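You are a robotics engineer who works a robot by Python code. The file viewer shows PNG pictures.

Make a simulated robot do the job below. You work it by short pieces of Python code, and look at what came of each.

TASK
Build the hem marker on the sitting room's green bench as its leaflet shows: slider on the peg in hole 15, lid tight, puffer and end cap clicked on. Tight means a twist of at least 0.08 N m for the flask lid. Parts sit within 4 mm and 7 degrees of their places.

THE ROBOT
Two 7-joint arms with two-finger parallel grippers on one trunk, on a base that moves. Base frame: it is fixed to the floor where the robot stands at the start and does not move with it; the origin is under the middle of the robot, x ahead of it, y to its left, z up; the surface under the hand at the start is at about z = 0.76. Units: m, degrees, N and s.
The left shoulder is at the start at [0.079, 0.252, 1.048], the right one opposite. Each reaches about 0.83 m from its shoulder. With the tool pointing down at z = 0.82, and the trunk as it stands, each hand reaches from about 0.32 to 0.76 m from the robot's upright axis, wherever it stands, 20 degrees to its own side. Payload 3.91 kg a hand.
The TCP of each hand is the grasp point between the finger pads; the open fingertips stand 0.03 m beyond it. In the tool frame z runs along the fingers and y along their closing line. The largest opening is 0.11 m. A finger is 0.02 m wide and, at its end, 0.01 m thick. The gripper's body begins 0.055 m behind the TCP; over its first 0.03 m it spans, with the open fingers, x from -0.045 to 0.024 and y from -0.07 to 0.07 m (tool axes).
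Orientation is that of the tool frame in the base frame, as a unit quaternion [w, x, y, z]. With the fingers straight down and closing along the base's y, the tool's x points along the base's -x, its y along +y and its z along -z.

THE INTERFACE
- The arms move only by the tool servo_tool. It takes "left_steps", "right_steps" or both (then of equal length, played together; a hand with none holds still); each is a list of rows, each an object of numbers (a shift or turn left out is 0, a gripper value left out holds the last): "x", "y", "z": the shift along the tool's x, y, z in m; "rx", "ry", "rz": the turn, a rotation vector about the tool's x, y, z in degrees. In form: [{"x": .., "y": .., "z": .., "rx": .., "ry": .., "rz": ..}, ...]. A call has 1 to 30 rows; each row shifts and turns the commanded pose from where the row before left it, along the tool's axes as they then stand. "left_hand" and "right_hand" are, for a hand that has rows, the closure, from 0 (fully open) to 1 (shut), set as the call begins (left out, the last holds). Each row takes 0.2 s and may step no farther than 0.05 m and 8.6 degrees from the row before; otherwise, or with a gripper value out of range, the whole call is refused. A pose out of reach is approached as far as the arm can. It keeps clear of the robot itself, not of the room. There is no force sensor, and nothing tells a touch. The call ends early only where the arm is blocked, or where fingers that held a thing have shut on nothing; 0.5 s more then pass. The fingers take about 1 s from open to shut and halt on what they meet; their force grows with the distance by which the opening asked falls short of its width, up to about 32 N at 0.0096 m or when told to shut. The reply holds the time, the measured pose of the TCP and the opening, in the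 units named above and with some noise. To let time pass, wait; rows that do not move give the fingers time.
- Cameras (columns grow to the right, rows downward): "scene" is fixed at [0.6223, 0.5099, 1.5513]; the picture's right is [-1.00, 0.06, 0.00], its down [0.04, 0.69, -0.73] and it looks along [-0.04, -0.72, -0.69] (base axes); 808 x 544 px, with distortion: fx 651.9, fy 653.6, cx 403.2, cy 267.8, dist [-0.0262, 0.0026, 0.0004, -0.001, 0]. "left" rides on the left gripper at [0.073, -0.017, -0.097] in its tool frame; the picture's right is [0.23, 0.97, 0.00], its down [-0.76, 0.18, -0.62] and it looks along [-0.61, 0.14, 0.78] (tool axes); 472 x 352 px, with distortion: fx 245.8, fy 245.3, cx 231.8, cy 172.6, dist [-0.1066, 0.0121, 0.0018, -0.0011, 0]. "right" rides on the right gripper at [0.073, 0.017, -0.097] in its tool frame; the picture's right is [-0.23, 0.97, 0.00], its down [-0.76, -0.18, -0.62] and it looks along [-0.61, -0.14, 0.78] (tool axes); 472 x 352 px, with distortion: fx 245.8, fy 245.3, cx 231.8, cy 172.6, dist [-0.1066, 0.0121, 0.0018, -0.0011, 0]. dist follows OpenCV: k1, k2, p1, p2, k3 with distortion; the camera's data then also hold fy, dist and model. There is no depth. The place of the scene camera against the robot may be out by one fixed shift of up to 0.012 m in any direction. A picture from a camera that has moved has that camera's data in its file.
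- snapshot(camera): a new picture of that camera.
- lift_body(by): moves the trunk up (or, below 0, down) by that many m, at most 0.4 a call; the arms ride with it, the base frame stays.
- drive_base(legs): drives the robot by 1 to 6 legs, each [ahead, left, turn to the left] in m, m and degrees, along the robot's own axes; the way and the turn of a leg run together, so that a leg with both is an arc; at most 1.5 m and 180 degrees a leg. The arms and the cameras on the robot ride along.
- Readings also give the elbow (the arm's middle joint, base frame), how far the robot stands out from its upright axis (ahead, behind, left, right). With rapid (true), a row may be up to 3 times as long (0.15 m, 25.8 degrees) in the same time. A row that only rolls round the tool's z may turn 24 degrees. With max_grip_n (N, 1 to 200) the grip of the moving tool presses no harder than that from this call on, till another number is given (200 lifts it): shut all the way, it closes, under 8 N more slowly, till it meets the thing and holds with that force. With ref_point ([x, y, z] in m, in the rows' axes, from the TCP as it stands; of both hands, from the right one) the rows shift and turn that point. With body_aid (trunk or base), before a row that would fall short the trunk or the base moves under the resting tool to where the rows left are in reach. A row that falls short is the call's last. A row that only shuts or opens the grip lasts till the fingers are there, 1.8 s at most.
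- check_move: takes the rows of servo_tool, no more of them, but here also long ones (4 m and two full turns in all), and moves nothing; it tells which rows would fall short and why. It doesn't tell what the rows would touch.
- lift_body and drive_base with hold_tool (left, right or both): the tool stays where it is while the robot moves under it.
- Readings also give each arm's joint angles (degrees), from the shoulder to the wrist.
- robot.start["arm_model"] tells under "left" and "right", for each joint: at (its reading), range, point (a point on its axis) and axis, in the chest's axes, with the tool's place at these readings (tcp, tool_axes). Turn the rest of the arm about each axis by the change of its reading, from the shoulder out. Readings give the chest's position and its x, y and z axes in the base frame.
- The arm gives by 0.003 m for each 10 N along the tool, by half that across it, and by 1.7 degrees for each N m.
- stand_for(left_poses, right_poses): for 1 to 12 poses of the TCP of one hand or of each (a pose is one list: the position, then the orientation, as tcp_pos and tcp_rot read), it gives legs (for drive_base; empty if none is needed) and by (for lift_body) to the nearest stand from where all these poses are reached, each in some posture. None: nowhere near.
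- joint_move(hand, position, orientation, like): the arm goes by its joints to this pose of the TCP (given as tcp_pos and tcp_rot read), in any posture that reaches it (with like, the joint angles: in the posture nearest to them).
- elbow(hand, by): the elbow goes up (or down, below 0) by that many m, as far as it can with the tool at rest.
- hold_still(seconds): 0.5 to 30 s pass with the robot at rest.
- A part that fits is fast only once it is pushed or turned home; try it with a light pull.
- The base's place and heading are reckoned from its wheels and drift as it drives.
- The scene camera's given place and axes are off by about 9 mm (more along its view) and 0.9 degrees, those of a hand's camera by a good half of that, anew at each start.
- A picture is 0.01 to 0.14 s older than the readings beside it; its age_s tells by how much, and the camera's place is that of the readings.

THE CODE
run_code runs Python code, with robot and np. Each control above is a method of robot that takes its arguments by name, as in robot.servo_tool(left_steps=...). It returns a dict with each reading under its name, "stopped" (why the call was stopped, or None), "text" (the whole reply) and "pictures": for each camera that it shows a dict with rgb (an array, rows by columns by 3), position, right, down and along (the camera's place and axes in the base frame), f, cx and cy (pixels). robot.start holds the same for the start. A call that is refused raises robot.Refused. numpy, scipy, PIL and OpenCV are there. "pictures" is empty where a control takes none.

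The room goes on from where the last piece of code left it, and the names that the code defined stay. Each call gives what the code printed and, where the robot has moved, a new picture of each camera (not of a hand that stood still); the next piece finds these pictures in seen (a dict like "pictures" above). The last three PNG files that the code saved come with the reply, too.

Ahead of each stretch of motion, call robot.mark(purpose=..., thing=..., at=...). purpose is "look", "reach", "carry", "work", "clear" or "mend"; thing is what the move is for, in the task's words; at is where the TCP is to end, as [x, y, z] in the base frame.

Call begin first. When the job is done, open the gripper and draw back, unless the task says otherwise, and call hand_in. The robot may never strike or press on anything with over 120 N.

Request:
begin()

```text
The code runs in /workdir/runs/start0.
time: 0.0
left_tcp_pos: [0.4727, 0.2177, 0.948]
left_tcp_rot: [0.0, 0.0, 1.0, 0.0]
left_grip_width: 0.1101
left_joint angles: [110.4, 43.3, -57.7, 112.8, 90.3, -115.2, 67.0]
left_elbow: [0.3366, 0.4601, 1.0068]
right_tcp_pos: [0.4851, -0.1624, 0.95]
right_tcp_rot: [0.001, 0.0, 1.0, 0.0]
right_grip_width: 0.1099
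right_joint angles: [112.6, 34.1, -60.3, 108.1, -91.3, 115.2, -108.6]
right_elbow: [0.3687, -0.4162, 1.008]
trunk travel left (down, up): [-0.31, 0.204]
robot x, y, heading: [-0.0012, 0.0016, 0.0]
stands out: [0.531, 0.314, 0.538, 0.492]
chest position: [0.0618, -0.0001, 1.0586]
chest axes: [[0.8379, 0.0, -0.5458], [0.0, 1.0, 0.0], [0.5458, 0.0, 0.8379]]
at 0 s; pictures: scene, right, left
```

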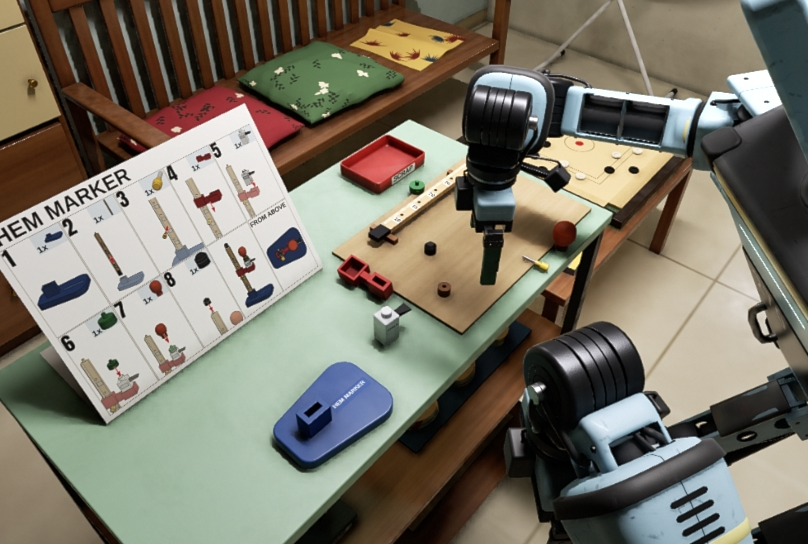

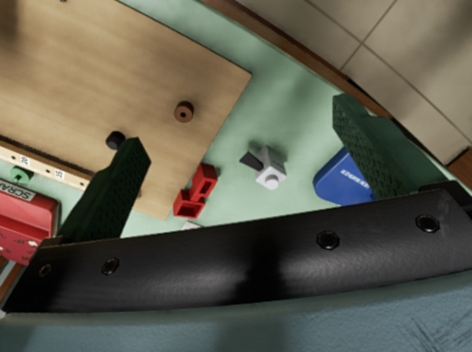

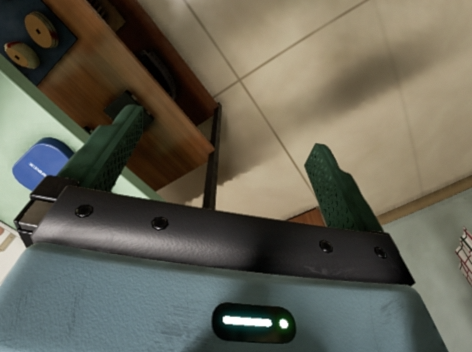

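```python
from PIL import Image
import cv2, json
S=robot.start
print(S.keys())
print({k:(v if k not in('pictures','text') else None) for k,v in S.items()})
p=S['pictures']['scene']; print({k:v for k,v in p.items() if k!='rgb'})
def crop(img,box,scale,name):
    x0,y0,x1,y1=box
    c=cv2.resize(np.ascontiguousarray(img[y0:y1,x0:x1]),None,fx=scale,fy=scale,interpolation=cv2.INTER_CUBIC)
    Image.fromarray(c).save(name)
ims=[robot.snapshot(camera='scene')['pictures']['scene']['rgb'].astype(float) for i in range(6)]
sc=np.mean(ims,0).round().astype(np.uint8)
crop(sc,(0,90,330,430),4,'a.png')
crop(sc,(320,120,620,360),4.5,'b.png')
crop(sc,(260,280,440,480),5,'c.png')
```

```text
dict_keys(['stopped', 'text', 'time', 'left_tcp_pos', 'left_tcp_rot', 'left_grip_width', 'left_joint angles', 'left_elbow', 'right_tcp_pos', 'right_tcp_rot', 'right_grip_width', 'right_joint angles', 'right_elbow', 'trunk travel left (down, up)', 'robot x, y, heading', 'stands out', 'chest position', 'chest axes', 'pictures', 'arm_model'])
{'stopped': None, 'text': None, 'time': 0.0, 'left_tcp_pos': [0.4727, 0.2177, 0.948], 'left_tcp_rot': [0.0, 0.0, 1.0, 0.0], 'left_grip_width': 0.1101, 'left_joint angles': [110.4, 43.3, -57.7, 112.8, 90.3, -115.2, 67.0], 'left_elbow': [0.3366, 0.4601, 1.0068], 'right_tcp_pos': [0.4851, -0.1624, 0.95], 'right_tcp_rot': [0.001, 0.0, 1.0, 0.0], 'right_grip_width': 0.1099, 'right_joint angles': [112.6, 34.1, -60.3, 108.1, -91.3, 115.2, -108.6], 'right_elbow': [0.3687, -0.4162, 1.008], 'trunk travel left (down, up)': [-0.31, 0.204], 'robot x, y, heading': [-0.0012, 0.0016, 0.0], 'stands out': [0.531, 0.314, 0.538, 0.492], 'chest position': [0.0618, -0.0001, 1.0586], 'chest axes': [[0.8379, 0.0, -0.5458], [0.0, 1.0, 0.0], [0.5458, 0.0, 0.8379]], 'pictures': None, 'arm_model':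 {'left': {'at': [110.43, 43.27, -57.71, 112.77, 90.34, -115.17, 66.95], 'range': [[-66.0, 170.0], [-23.0, 147.0], [-147.0, 147.0], [2.0, 144.0], [-164.0, 164.0], [-115.0, 115.0], [-172.0, 172.0]], 'point': [[0.02, 0.182, 0.0], [0.02, 0.252, 0.0], [0.0881, 0.3204, 0.0254], [0.2578, 0.4617, 0.1057], [0.2872, 0.3916, 0.1749], [0.3007, 0.2176, 0.2897], [0.3307, 0.2176, 0.2436]], 'axis': [[0.0, -1.0, 0.0], [-0.349, 0.0, 0.9371], [-0.6823, -0.6855, -0.2541], [0.6382, -0.3889, -0.6644], [-0.0648, 0.8328, -0.5498], [-0.7709, -0.3916, -0.5023], [-0.5459, 0.0, 0.8379]], 'slides': [False, False, False, False, False, False, False], 'tcp': [0.4044, 0.2177, 0.1305], 'tool_axes': [[-0.8379, -0.0001, -0.5459], [-0.0001, 1.0, 0.0], [0.5459, 0.0, -0.8379]]}, 'right': {'at': [112.59, 34.11, -60.32, 108.06, -91.3, 115.16, -108.62], 'range': [[-66.0, 170.0], [-23.0, 147.0], [-147.0, 147.0], [2.0, 144.0], [-164.0, 164.0], [-115.0, 115.0], [-172.0, 172.0]], 'point': [[0.02, -0.182, 0.0], [0.02, -0.252, 0.0], [0.0963, -0.308, 0.0318], [0.2822, -0.4171, 0.1252], [0.3074, -0.3421, 0.1908], [0.3094, -0.1629, 0.2981], [0.3395, -0.1629, 0.2521]], 'axis': [[0.0, -1.0, 0.0], [0.3841, 0.0, -0.9233], [0.7644, -0.5608, 0.318], [-0.5901, -0.41, 0.6955], [0.0099, 0.8577, 0.514], [-0.7937, 0.3194, -0.5178], [0.5464, -0.0001, -0.8376]], 'slides': [False, False, False, False, False, False, False], 'tcp': [0.4133, -0.1629, 0.139], 'tool_axes': [[-0.8376, 0.0001, -0.5464], [0.0001, 1.0, 0.0], [0.5464, -0.0001, -0.8376]]}}}
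{'position': array([0.6223, 0.5099, 1.5513]), 'right': array([-0.9984,  0.0568,  0.    ]), 'down': array([ 0.0391,  0.6872, -0.7254]), 'along': array([-0.0412, -0.7242, -0.6883]), 'f': 651.9, 'cx': 403.2, 'cy': 267.8, 'fy': 653.6, 'dist': array([-0.0262,  0.0026,  0.0004, -0.001 ,  0.    ]), 'model': 'radial', 'age_s': 0.098}
at 0 s; pictures: a.png, b.png, c.png
```

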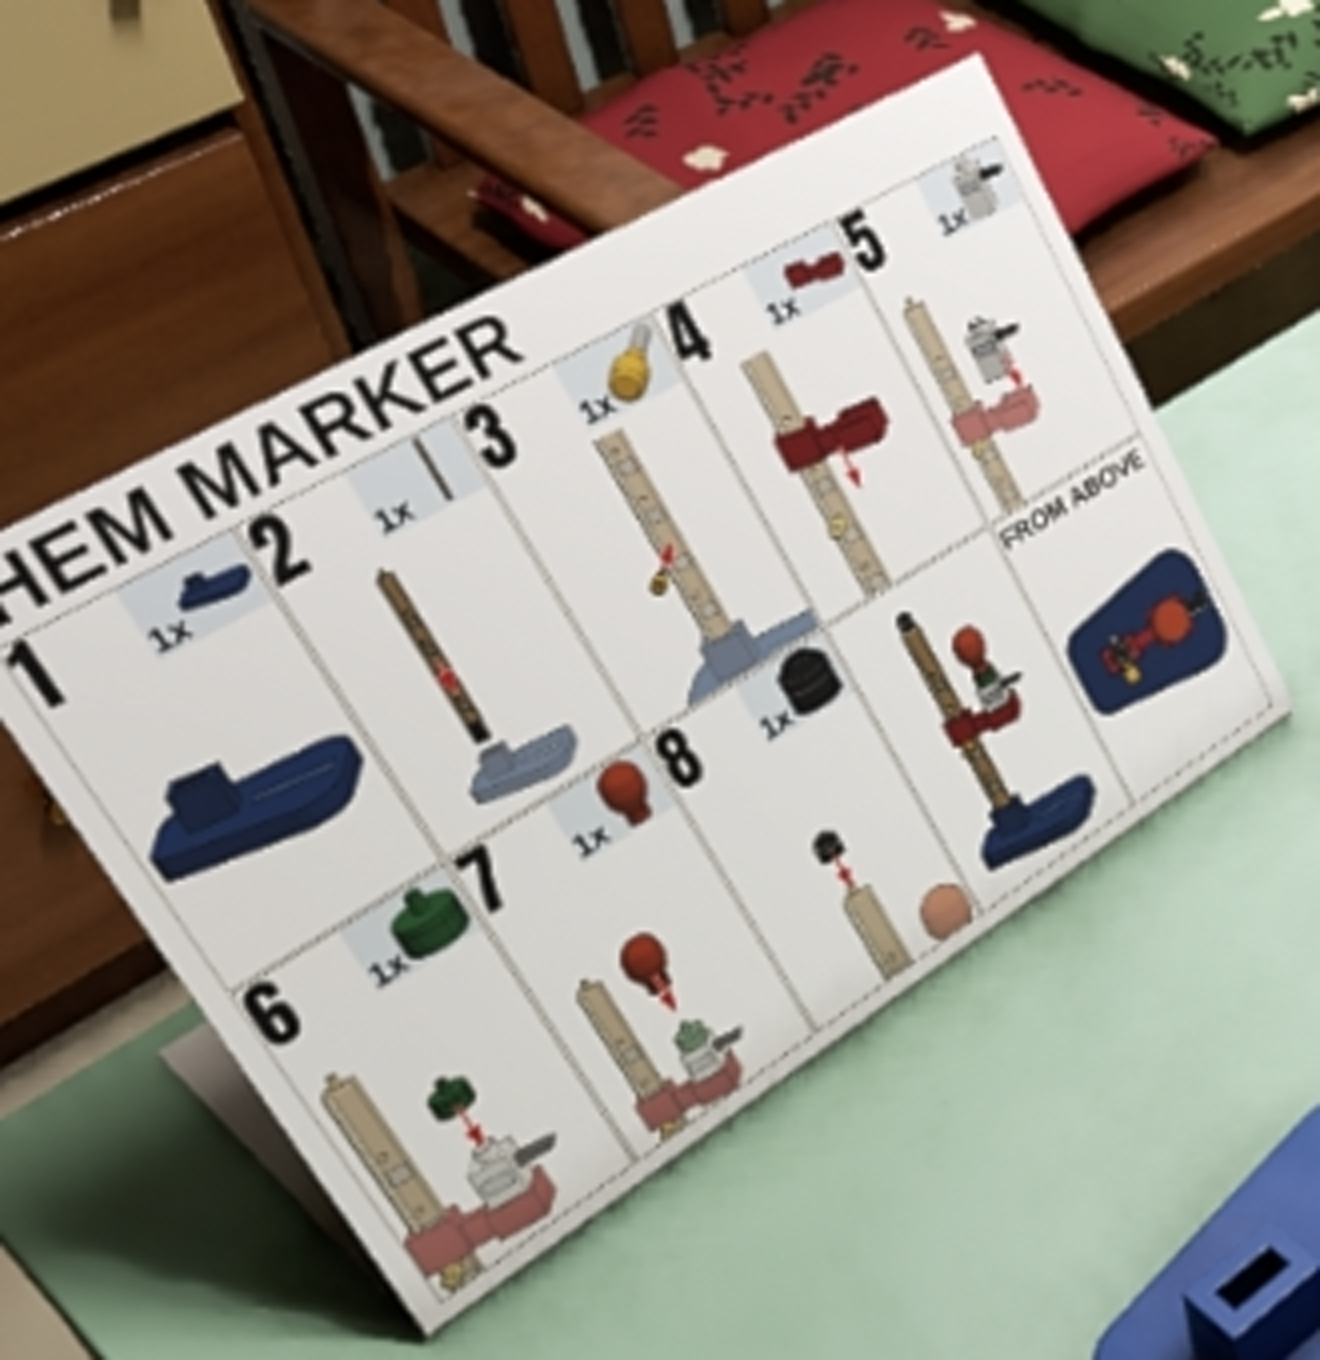

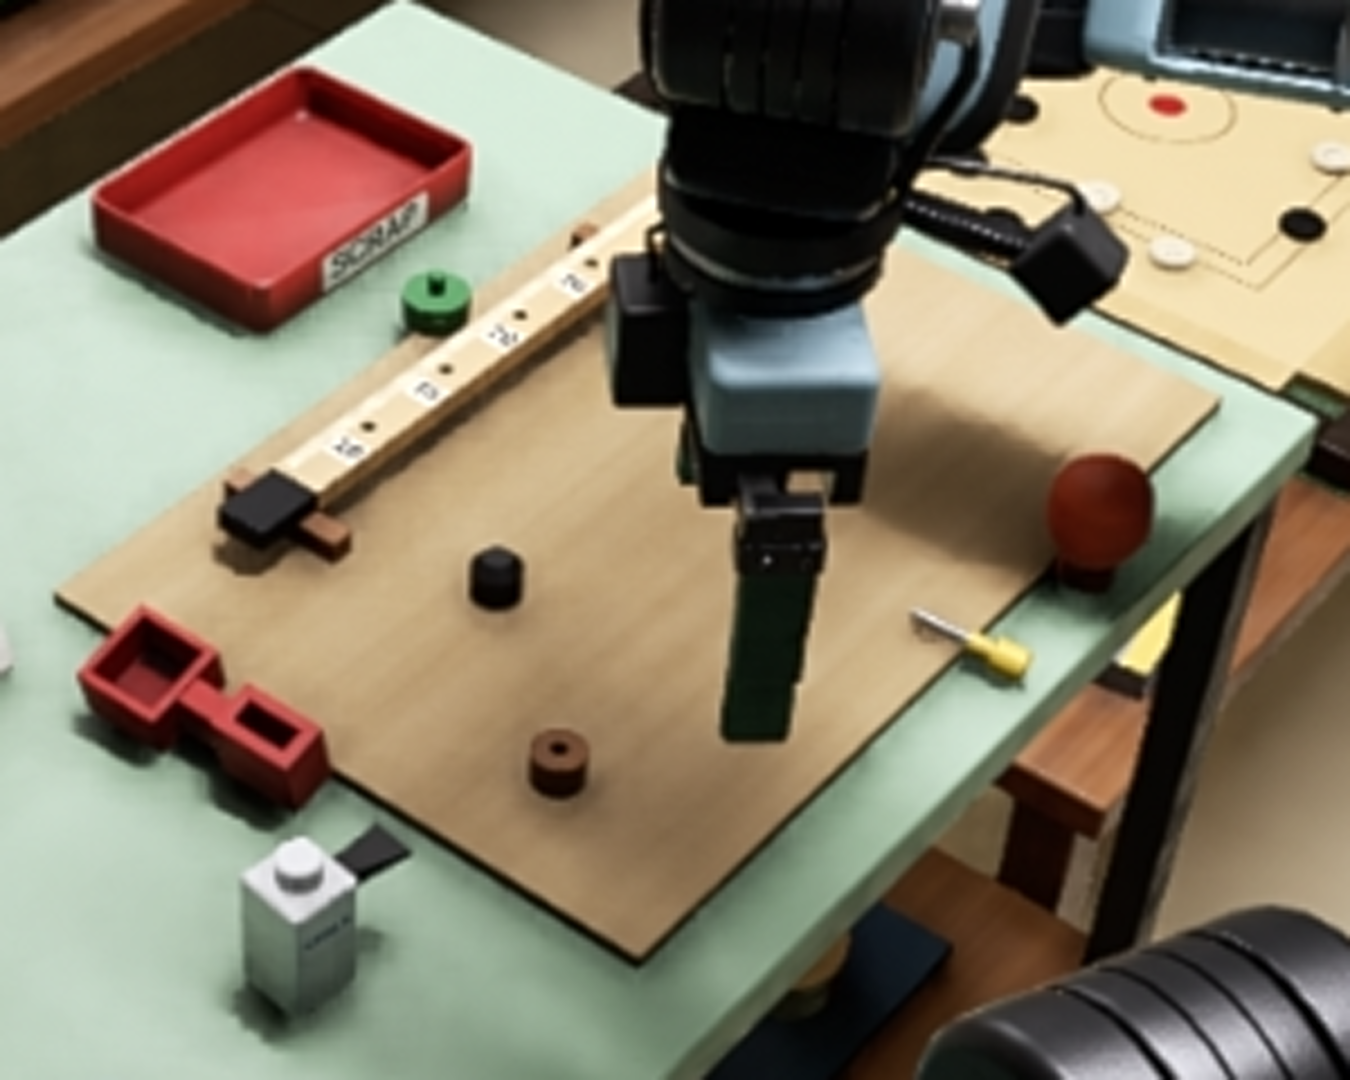

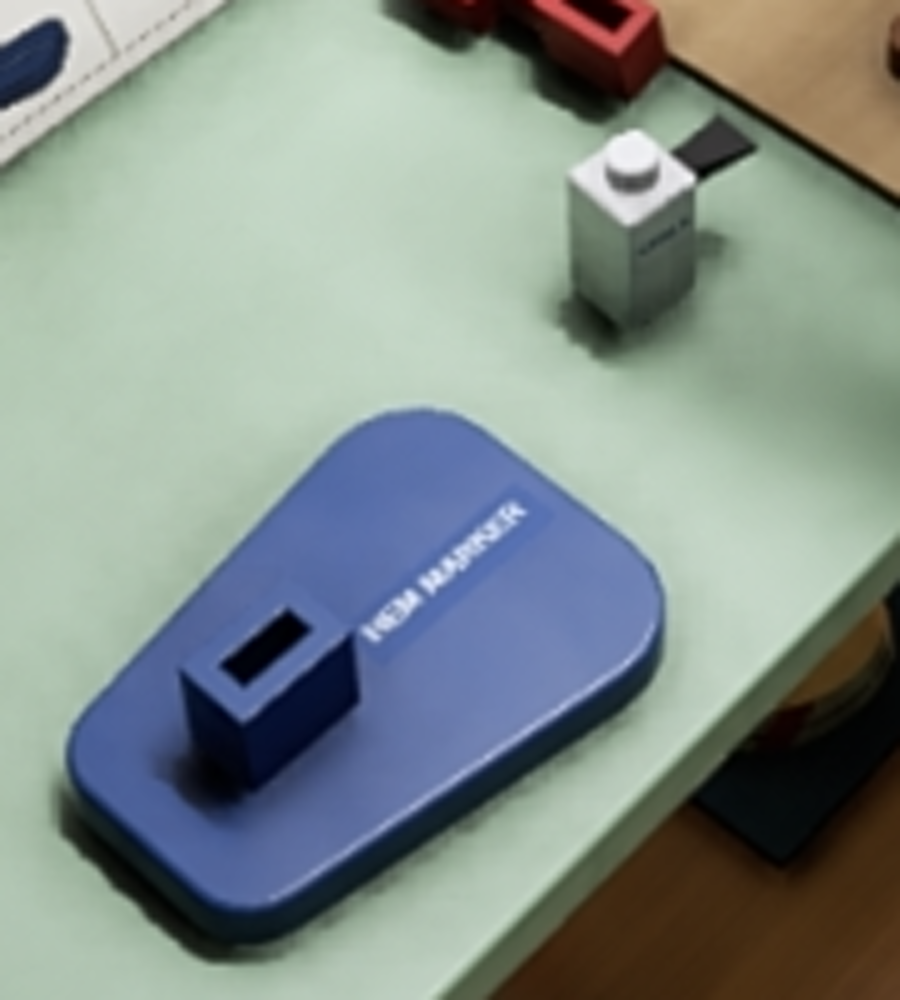

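```python
ims=[robot.snapshot(camera='scene')['pictures']['scene']['rgb'].astype(float) for i in range(16)]
sc0=np.mean(ims,0).round().astype(np.uint8)
SC=dict(S['pictures']['scene'])
def camK(c): return np.array([[c['f'],0,c['cx']],[0,c.get('fy',c['f']),c['cy']],[0,0,1.]])
def ray(c,u,v):
    n=cv2.undistortPoints(np.array([[[u,v]]],float),camK(c),np.array(c['dist'],float))[0,0]
    d=n[0]*np.array(c['right'])+n[1]*np.array(c['down'])+np.array(c['along'])
    return np.array(c['position'],float),d/np.linalg.norm(d)
def onz(c,u,v,z):
    o,d=ray(c,u,v); return o+d*(z-o[2])/d[2]
def proj(c,P):
    P=np.atleast_2d(P)-np.array(c['position'])
    Q=np.stack([P@np.array(c['right']),P@np.array(c['down']),P@np.array(c['along'])],1)
    return cv2.projectPoints(Q,np.zeros(3),np.zeros(3),camK(c),np.array(c['dist'],float))[0][:,0]
np.set_printoptions(precision=4,suppress=True,linewidth=160)
# leaflet
src=np.float32([[244.5,103.5],[322.5,268],[107,423.5],[-15,229]])
W,H=1600,1000
M=cv2.getPerspectiveTransform(src,np.float32([[W,0],[W,H],[0,H],[0,0]]))
lf=cv2.warpPerspective(sc0,M,(W,H),flags=cv2.INTER_LANCZOS4)
Image.fromarray(lf).save('a.png')
crop(sc0,(200,190,320,320),10,'b.png')
crop(sc0,(85,125,270,300),7,'c.png')
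for n,(u,v) in dict(tabFarR=(410,121),tabNearR=(612,213),tabNear=(290,530),boardA=(332,253),boardB=(462,334),boardC=(591,210),base=(310,470),flask=(386,343),slider=(365,285),cap=(430,252),ring=(444,294),peg=(541,267),bulb=(562,247),lid=(417,191),rule0=(374,240),rule1=(465,166),leaf0=(107,423),leaf1=(322,268)).items():
    print(n,onz(SC,u,v,0.76))
```

```text
tabFarR [ 0.5312 -0.8135  0.76  ]
tabNearR [ 0.1612 -0.4537  0.76  ]
tabNear [0.7421 0.1409 0.76  ]
boardA [ 0.7012 -0.3687  0.76  ]
boardB [ 0.49   -0.1647  0.76  ]
boardC [ 0.1997 -0.4651  0.76  ]
base [0.721 0.06  0.76 ]
flask [ 0.6117 -0.1531  0.76  ]
slider [ 0.6428 -0.2837  0.76  ]
cap [ 0.5241 -0.3613  0.76  ]
ring [ 0.5096 -0.2546  0.76  ]
peg [ 0.3314 -0.3109  0.76  ]
bulb [ 0.2818 -0.3612  0.76  ]
lid [ 0.5344 -0.5449  0.76  ]
rule0 [ 0.6245 -0.4     0.76  ]
rule1 [ 0.4268 -0.6264  0.76  ]
leaf0 [ 1.0119 -0.0285  0.76  ]
leaf1 [ 0.7179 -0.3303  0.76  ]
at 0 s; pictures: a.png, b.png, c.png
```

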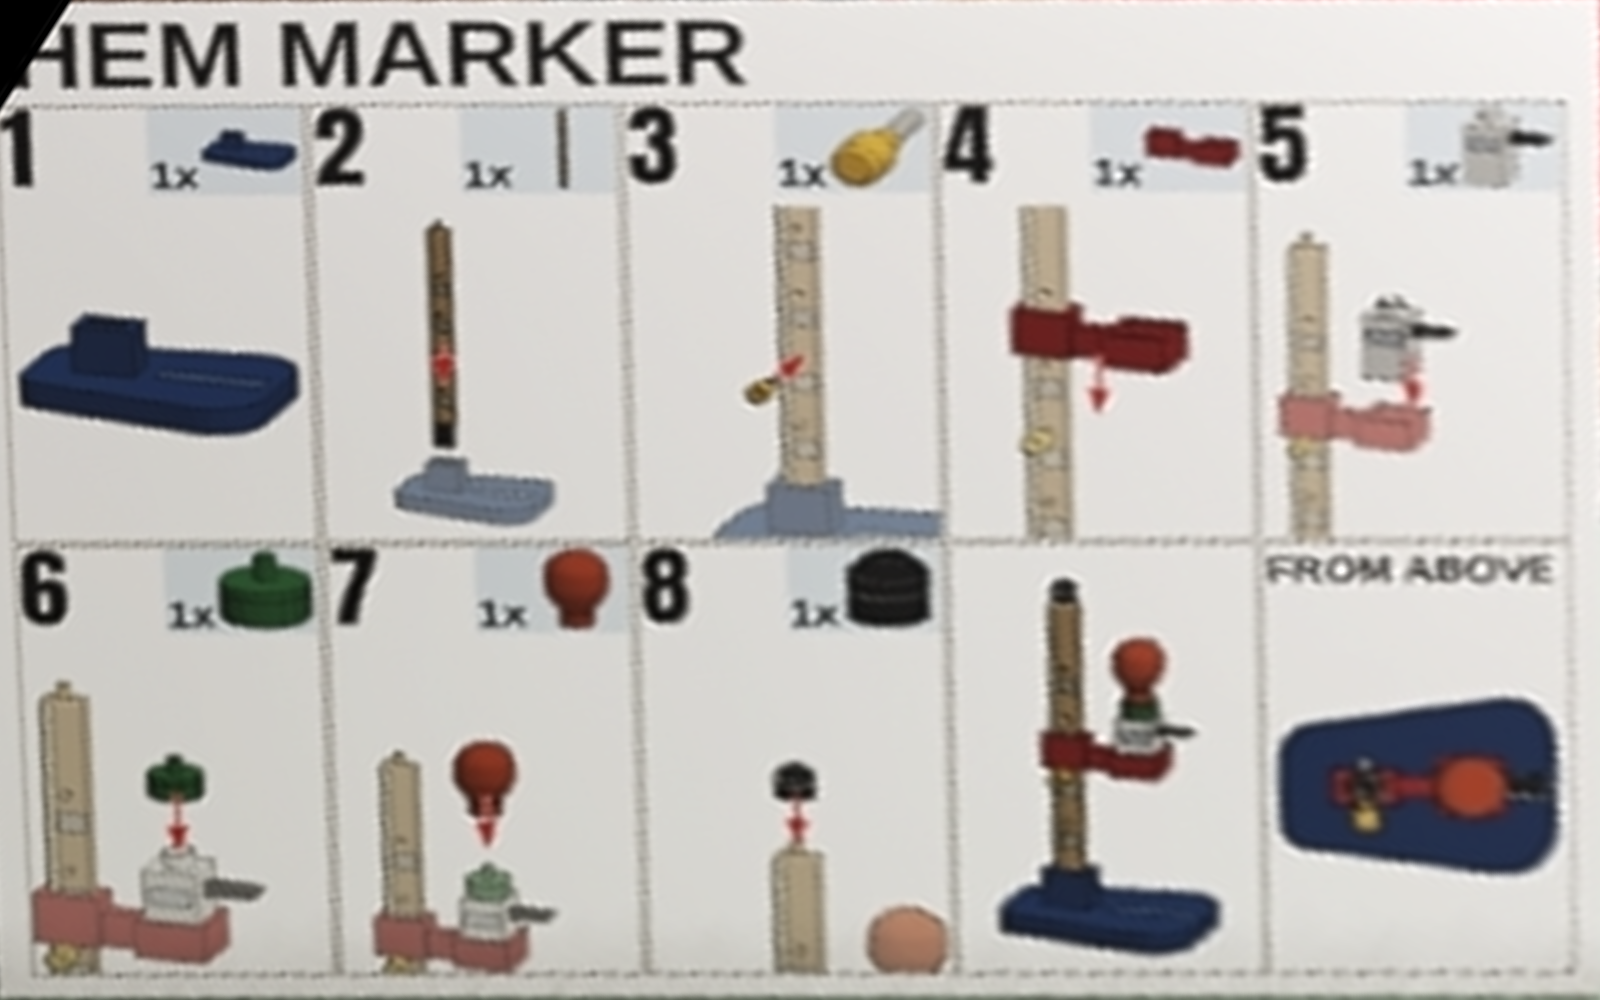

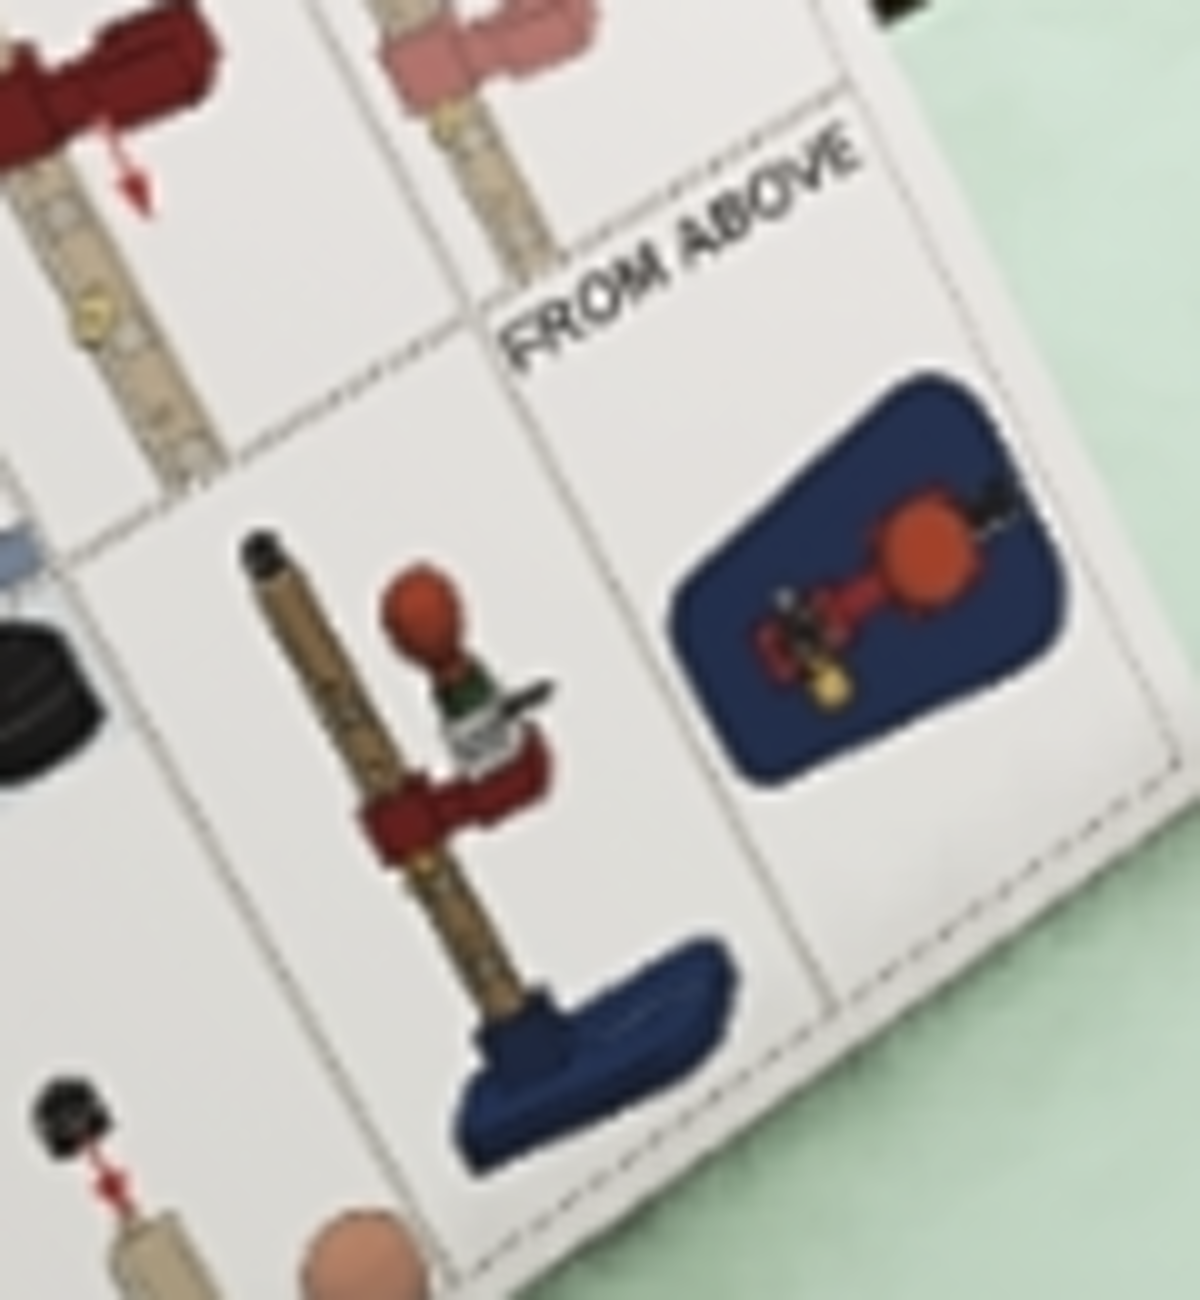

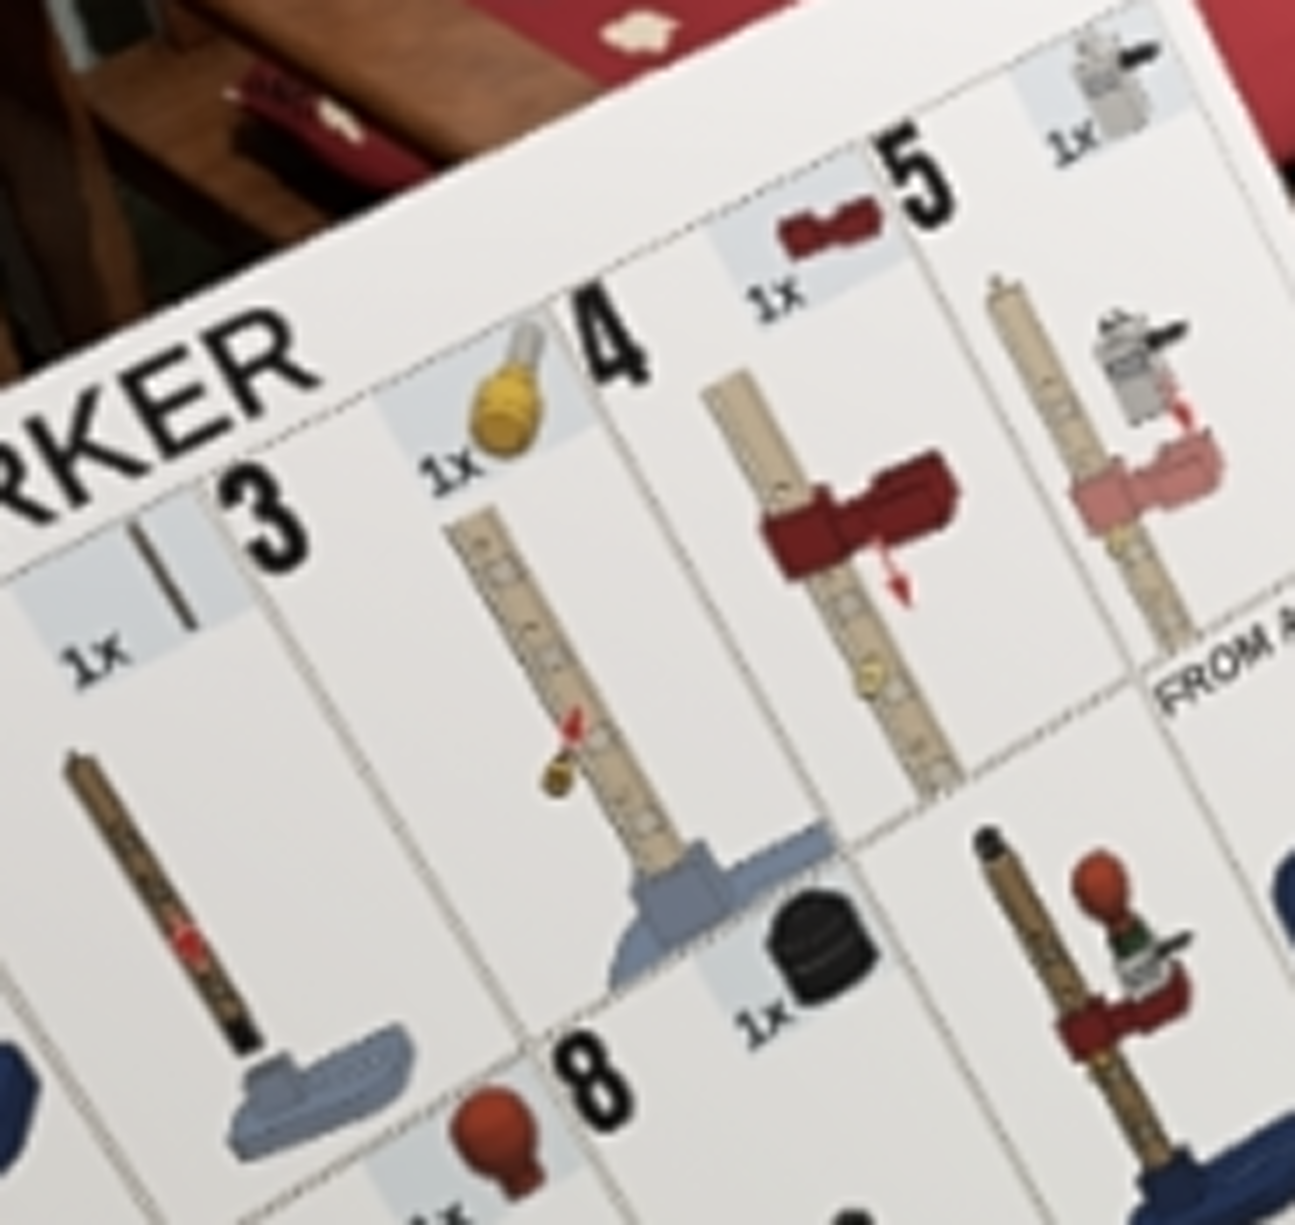

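```python
def avg(cam,n=6):
    ps=[robot.snapshot(camera=cam)['pictures'][cam] for i in range(n)]
    c=dict(ps[-1]); c['rgb']=np.mean([p['rgb'].astype(float) for p in ps],0).round().astype(np.uint8)
    for k in ('position','right','down','along'): c[k]=np.mean([p[k] for p in ps],0)
    return c
def ortho(c,z,xr,yr,res,name,grid=0.05):
    xs=np.arange(xr[1],xr[0],-res); ys=np.arange(yr[1],yr[0],-res)
    X,Y=np.meshgrid(xs,ys,indexing='ij')
    P=np.stack([X.ravel(),Y.ravel(),np.full(X.size,z)],1)
    uv=fproj(c,P).astype(np.float32)
    im=cv2.remap(c['rgb'],uv[:,0].reshape(X.shape),uv[:,1].reshape(X.shape),cv2.INTER_CUBIC)
    if grid:
        for x in np.arange(np.ceil(xr[0]/grid)*grid,xr[1],grid):
            r=int(round((xr[1]-x)/res)); cv2.line(im,(0,r),(im.shape[1],r),(255,255,0),1); cv2.putText(im,'%.2f'%x,(2,r-2),0,0.45,(255,0,255),1)
        for y in np.arange(np.ceil(yr[0]/grid)*grid,yr[1],grid):
            r=int(round((yr[1]-y)/res)); cv2.line(im,(r,0),(r,im.shape[0]),(255,255,0),1); cv2.putText(im,'%.2f'%y,(r+2,12),0,0.45,(255,0,255),1)
    Image.fromarray(im).save(name)
def fproj(c,P):
    P=np.atleast_2d(P)-np.array(c['position'])
    z=P@np.array(c['along']); x=P@np.array(c['right'])/z; y=P@np.array(c['down'])/z
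    k1,k2,p1,p2,k3=c['dist']; r2=x*x+y*y; k=1+k1*r2+k2*r2*r2+k3*r2**3
    xd=x*k+2*p1*x*y+p2*(r2+2*x*x); yd=y*k+p1*(r2+2*y*y)+2*p2*x*y
    uv=np.stack([c['f']*xd+c['cx'],c['fy']*yd+c['cy']],1)
    uv[z<=0]=-1e4
    return uv
SC['rgb']=sc0
R0=avg('right'); L0=avg('left')
ortho(SC,0.76,(0.05,1.2),(-0.9,0.3),0.001,'a.png',0.1)
crop(R0['rgb'],(0,0,472,352),3,'b.png')
crop(L0['rgb'],(0,0,472,352),3,'c.png')
print({k:v for k,v in R0.items() if k!='rgb'})
```

```text
{'position': array([ 0.4109, -0.1456,  1.0458]), 'right': array([0.2272, 0.9738, 0.0004]), 'down': array([ 0.7611, -0.1778,  0.6238]), 'along': array([ 0.6076, -0.1414, -0.7815]), 'f': 245.8, 'cx': 231.8, 'cy': 172.6, 'fy': 245.3, 'dist': array([-0.1066,  0.0121,  0.0018, -0.0011,  0.    ]), 'model': 'radial', 'age_s': 0.041}
at 0 s; pictures: a.png, b.png, c.png
```

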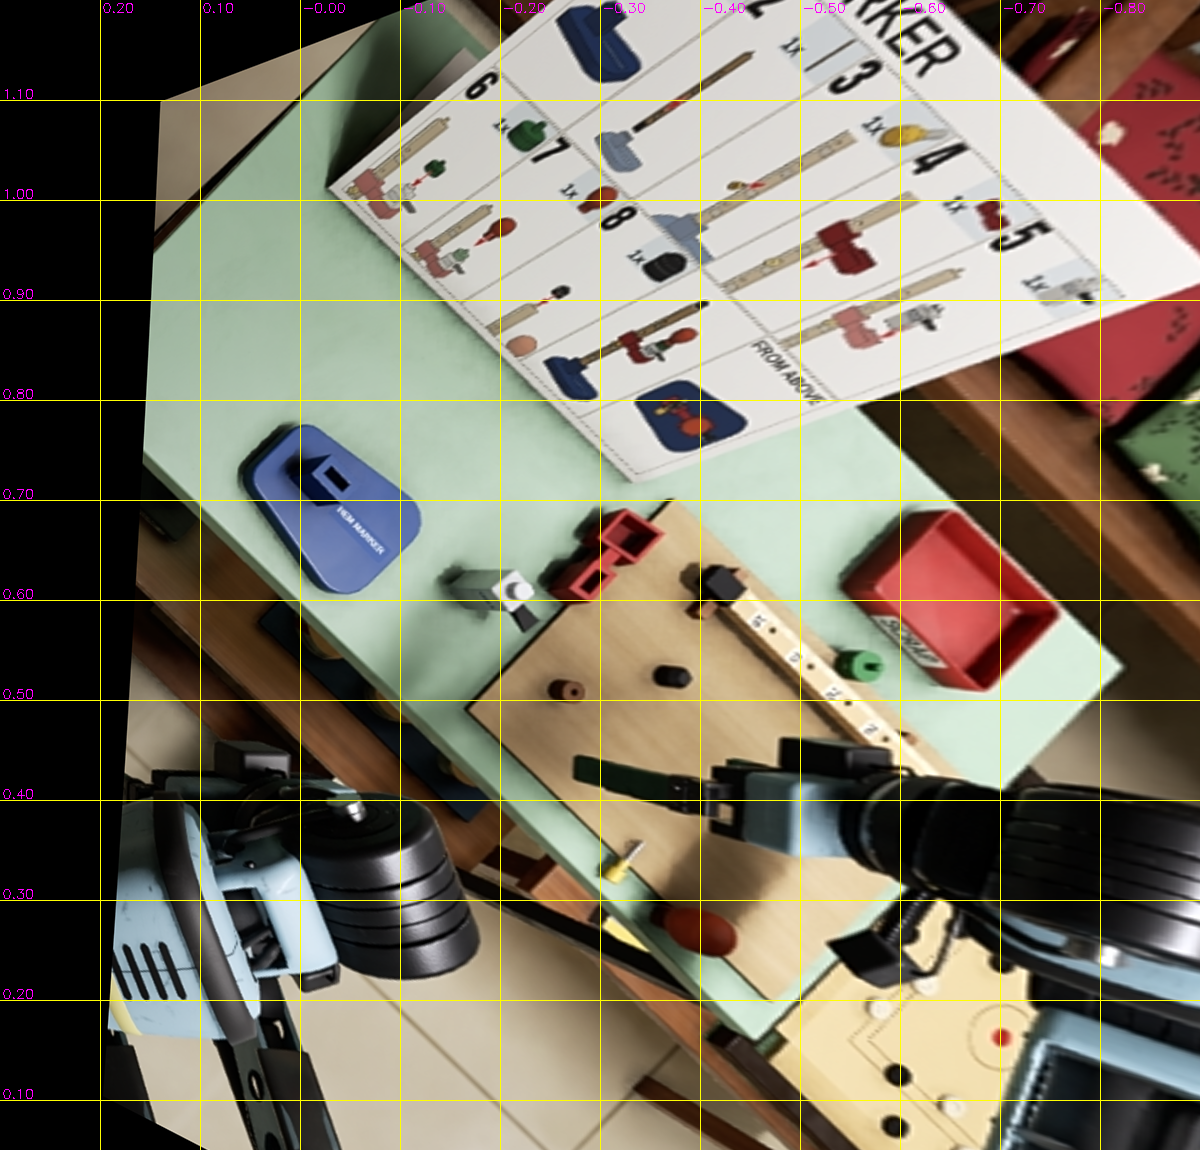

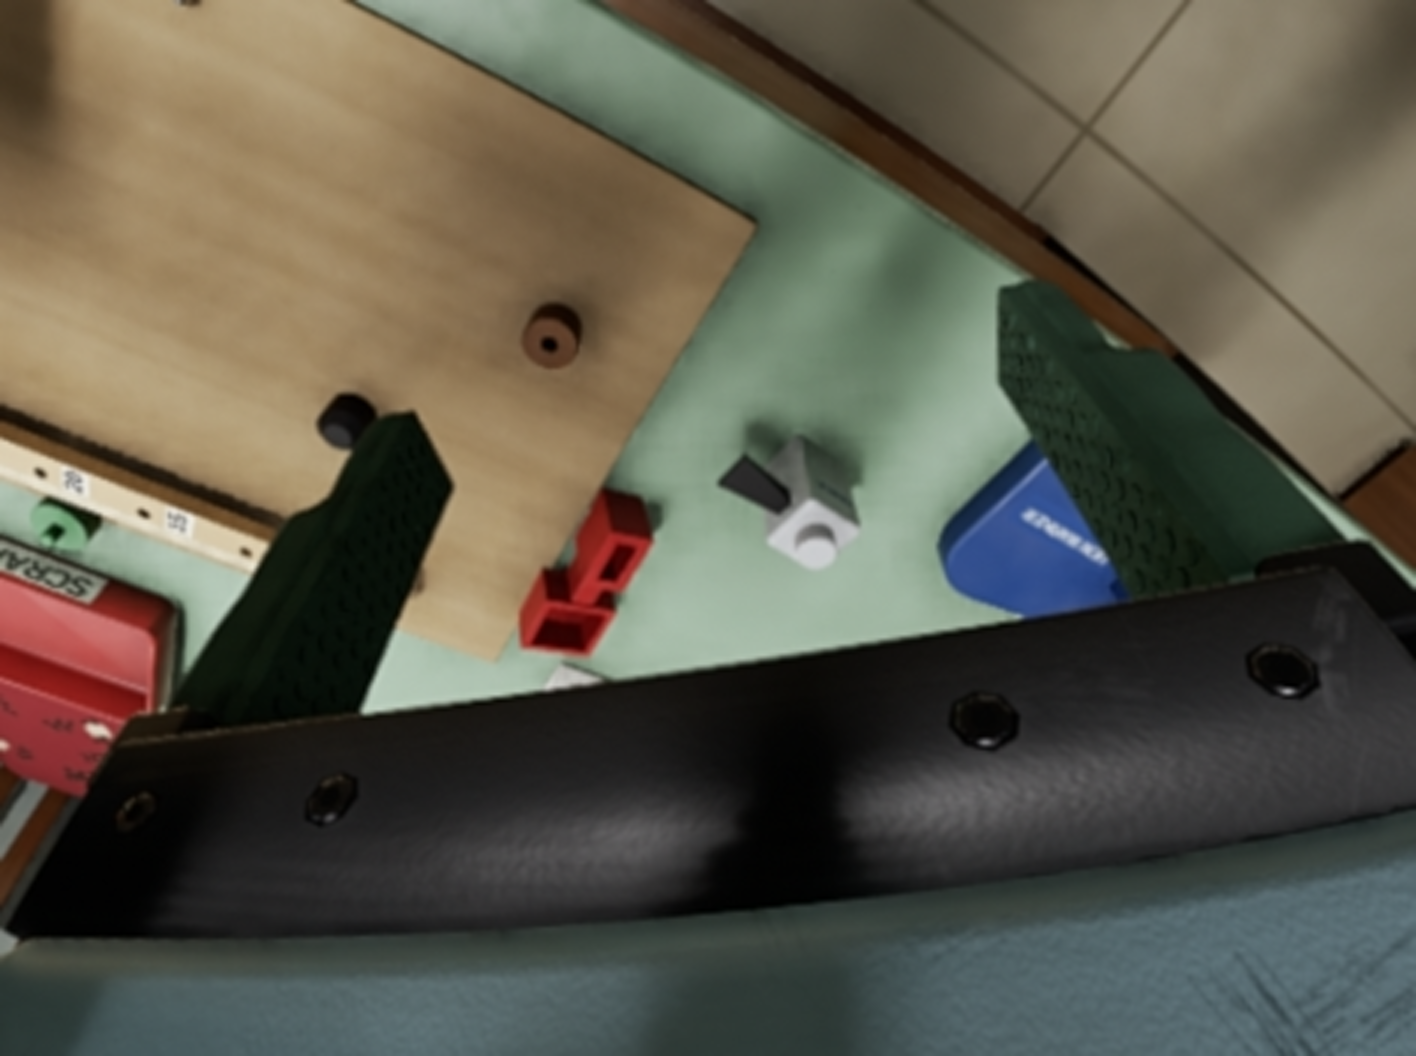

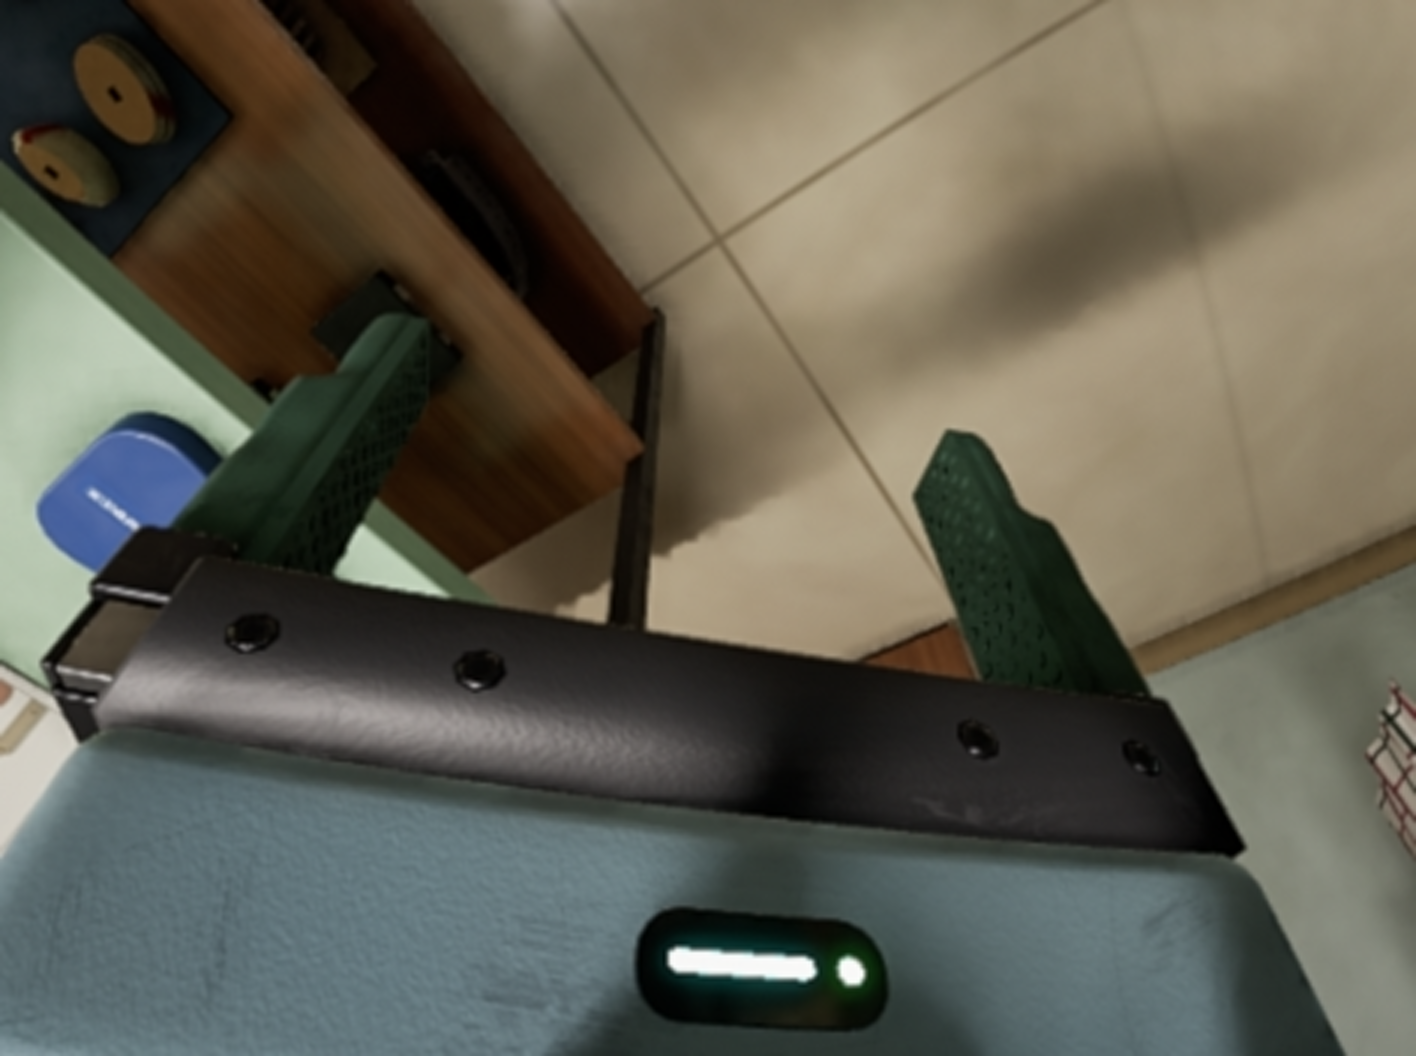

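```python
def zoom(img,box,scale,name=None,pts=None,lines=None,gamma=1.0,tick=10):
    x0,y0,x1,y1=box
    A=np.array([[scale,0,-x0*scale],[0,scale,-y0*scale]],float)   # out = (u-x0)*scale exactly
    c=cv2.warpAffine(np.ascontiguousarray(img),A,(int((x1-x0)*scale),int((y1-y0)*scale)),flags=cv2.INTER_CUBIC)
    if gamma!=1: c=(255*(c/255.)**gamma).astype(np.uint8)
    if tick:
        for x in range(int(np.ceil(x0/tick)*tick),int(x1),tick):
            X=int((x-x0)*scale); cv2.line(c,(X,0),(X,8),(255,0,255),1); cv2.putText(c,str(x),(X+2,20),0,0.4,(255,0,255),1)
        for y in range(int(np.ceil(y0/tick)*tick),int(y1),tick):
            Y=int((y-y0)*scale); cv2.line(c,(0,Y),(8,Y),(255,0,255),1); cv2.putText(c,str(y),(10,Y+4),0,0.4,(255,0,255),1)
    f=lambda p:(int(round((p[0]-x0)*scale*16)),int(round((p[1]-y0)*scale*16)))
    if lines is not None:
        for l in lines:
            for a,b in zip(l[:-1],l[1:]):
                if max(abs(np.r_[a,b]))<3000: cv2.line(c,f(a),f(b),(0,255,255),1,cv2.LINE_AA,4)
    if pts is not None:
        for p in pts:
            if max(abs(np.array(p)))<3000: cv2.circle(c,f(p),32,(255,0,255),-1,cv2.LINE_AA,4)
    if name: Image.fromarray(c).save(name)
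    return c
def tile(ims,name):
    h=max(i.shape[0] for i in ims)
    Image.fromarray(np.hstack([np.pad(i,((0,h-i.shape[0]),(0,0),(0,0))) for i in ims])).save(name)
zoom(sc0,(325,245,425,355),11,'a.png',gamma=0.7)
zoom(R0['rgb'],(160,130,300,230),10,'b.png',gamma=0.7)
zoom(sc0,(265,355,400,480),9,'c.png',gamma=0.6)
```

```text
at 0 s; pictures: a.png, b.png, c.png
```

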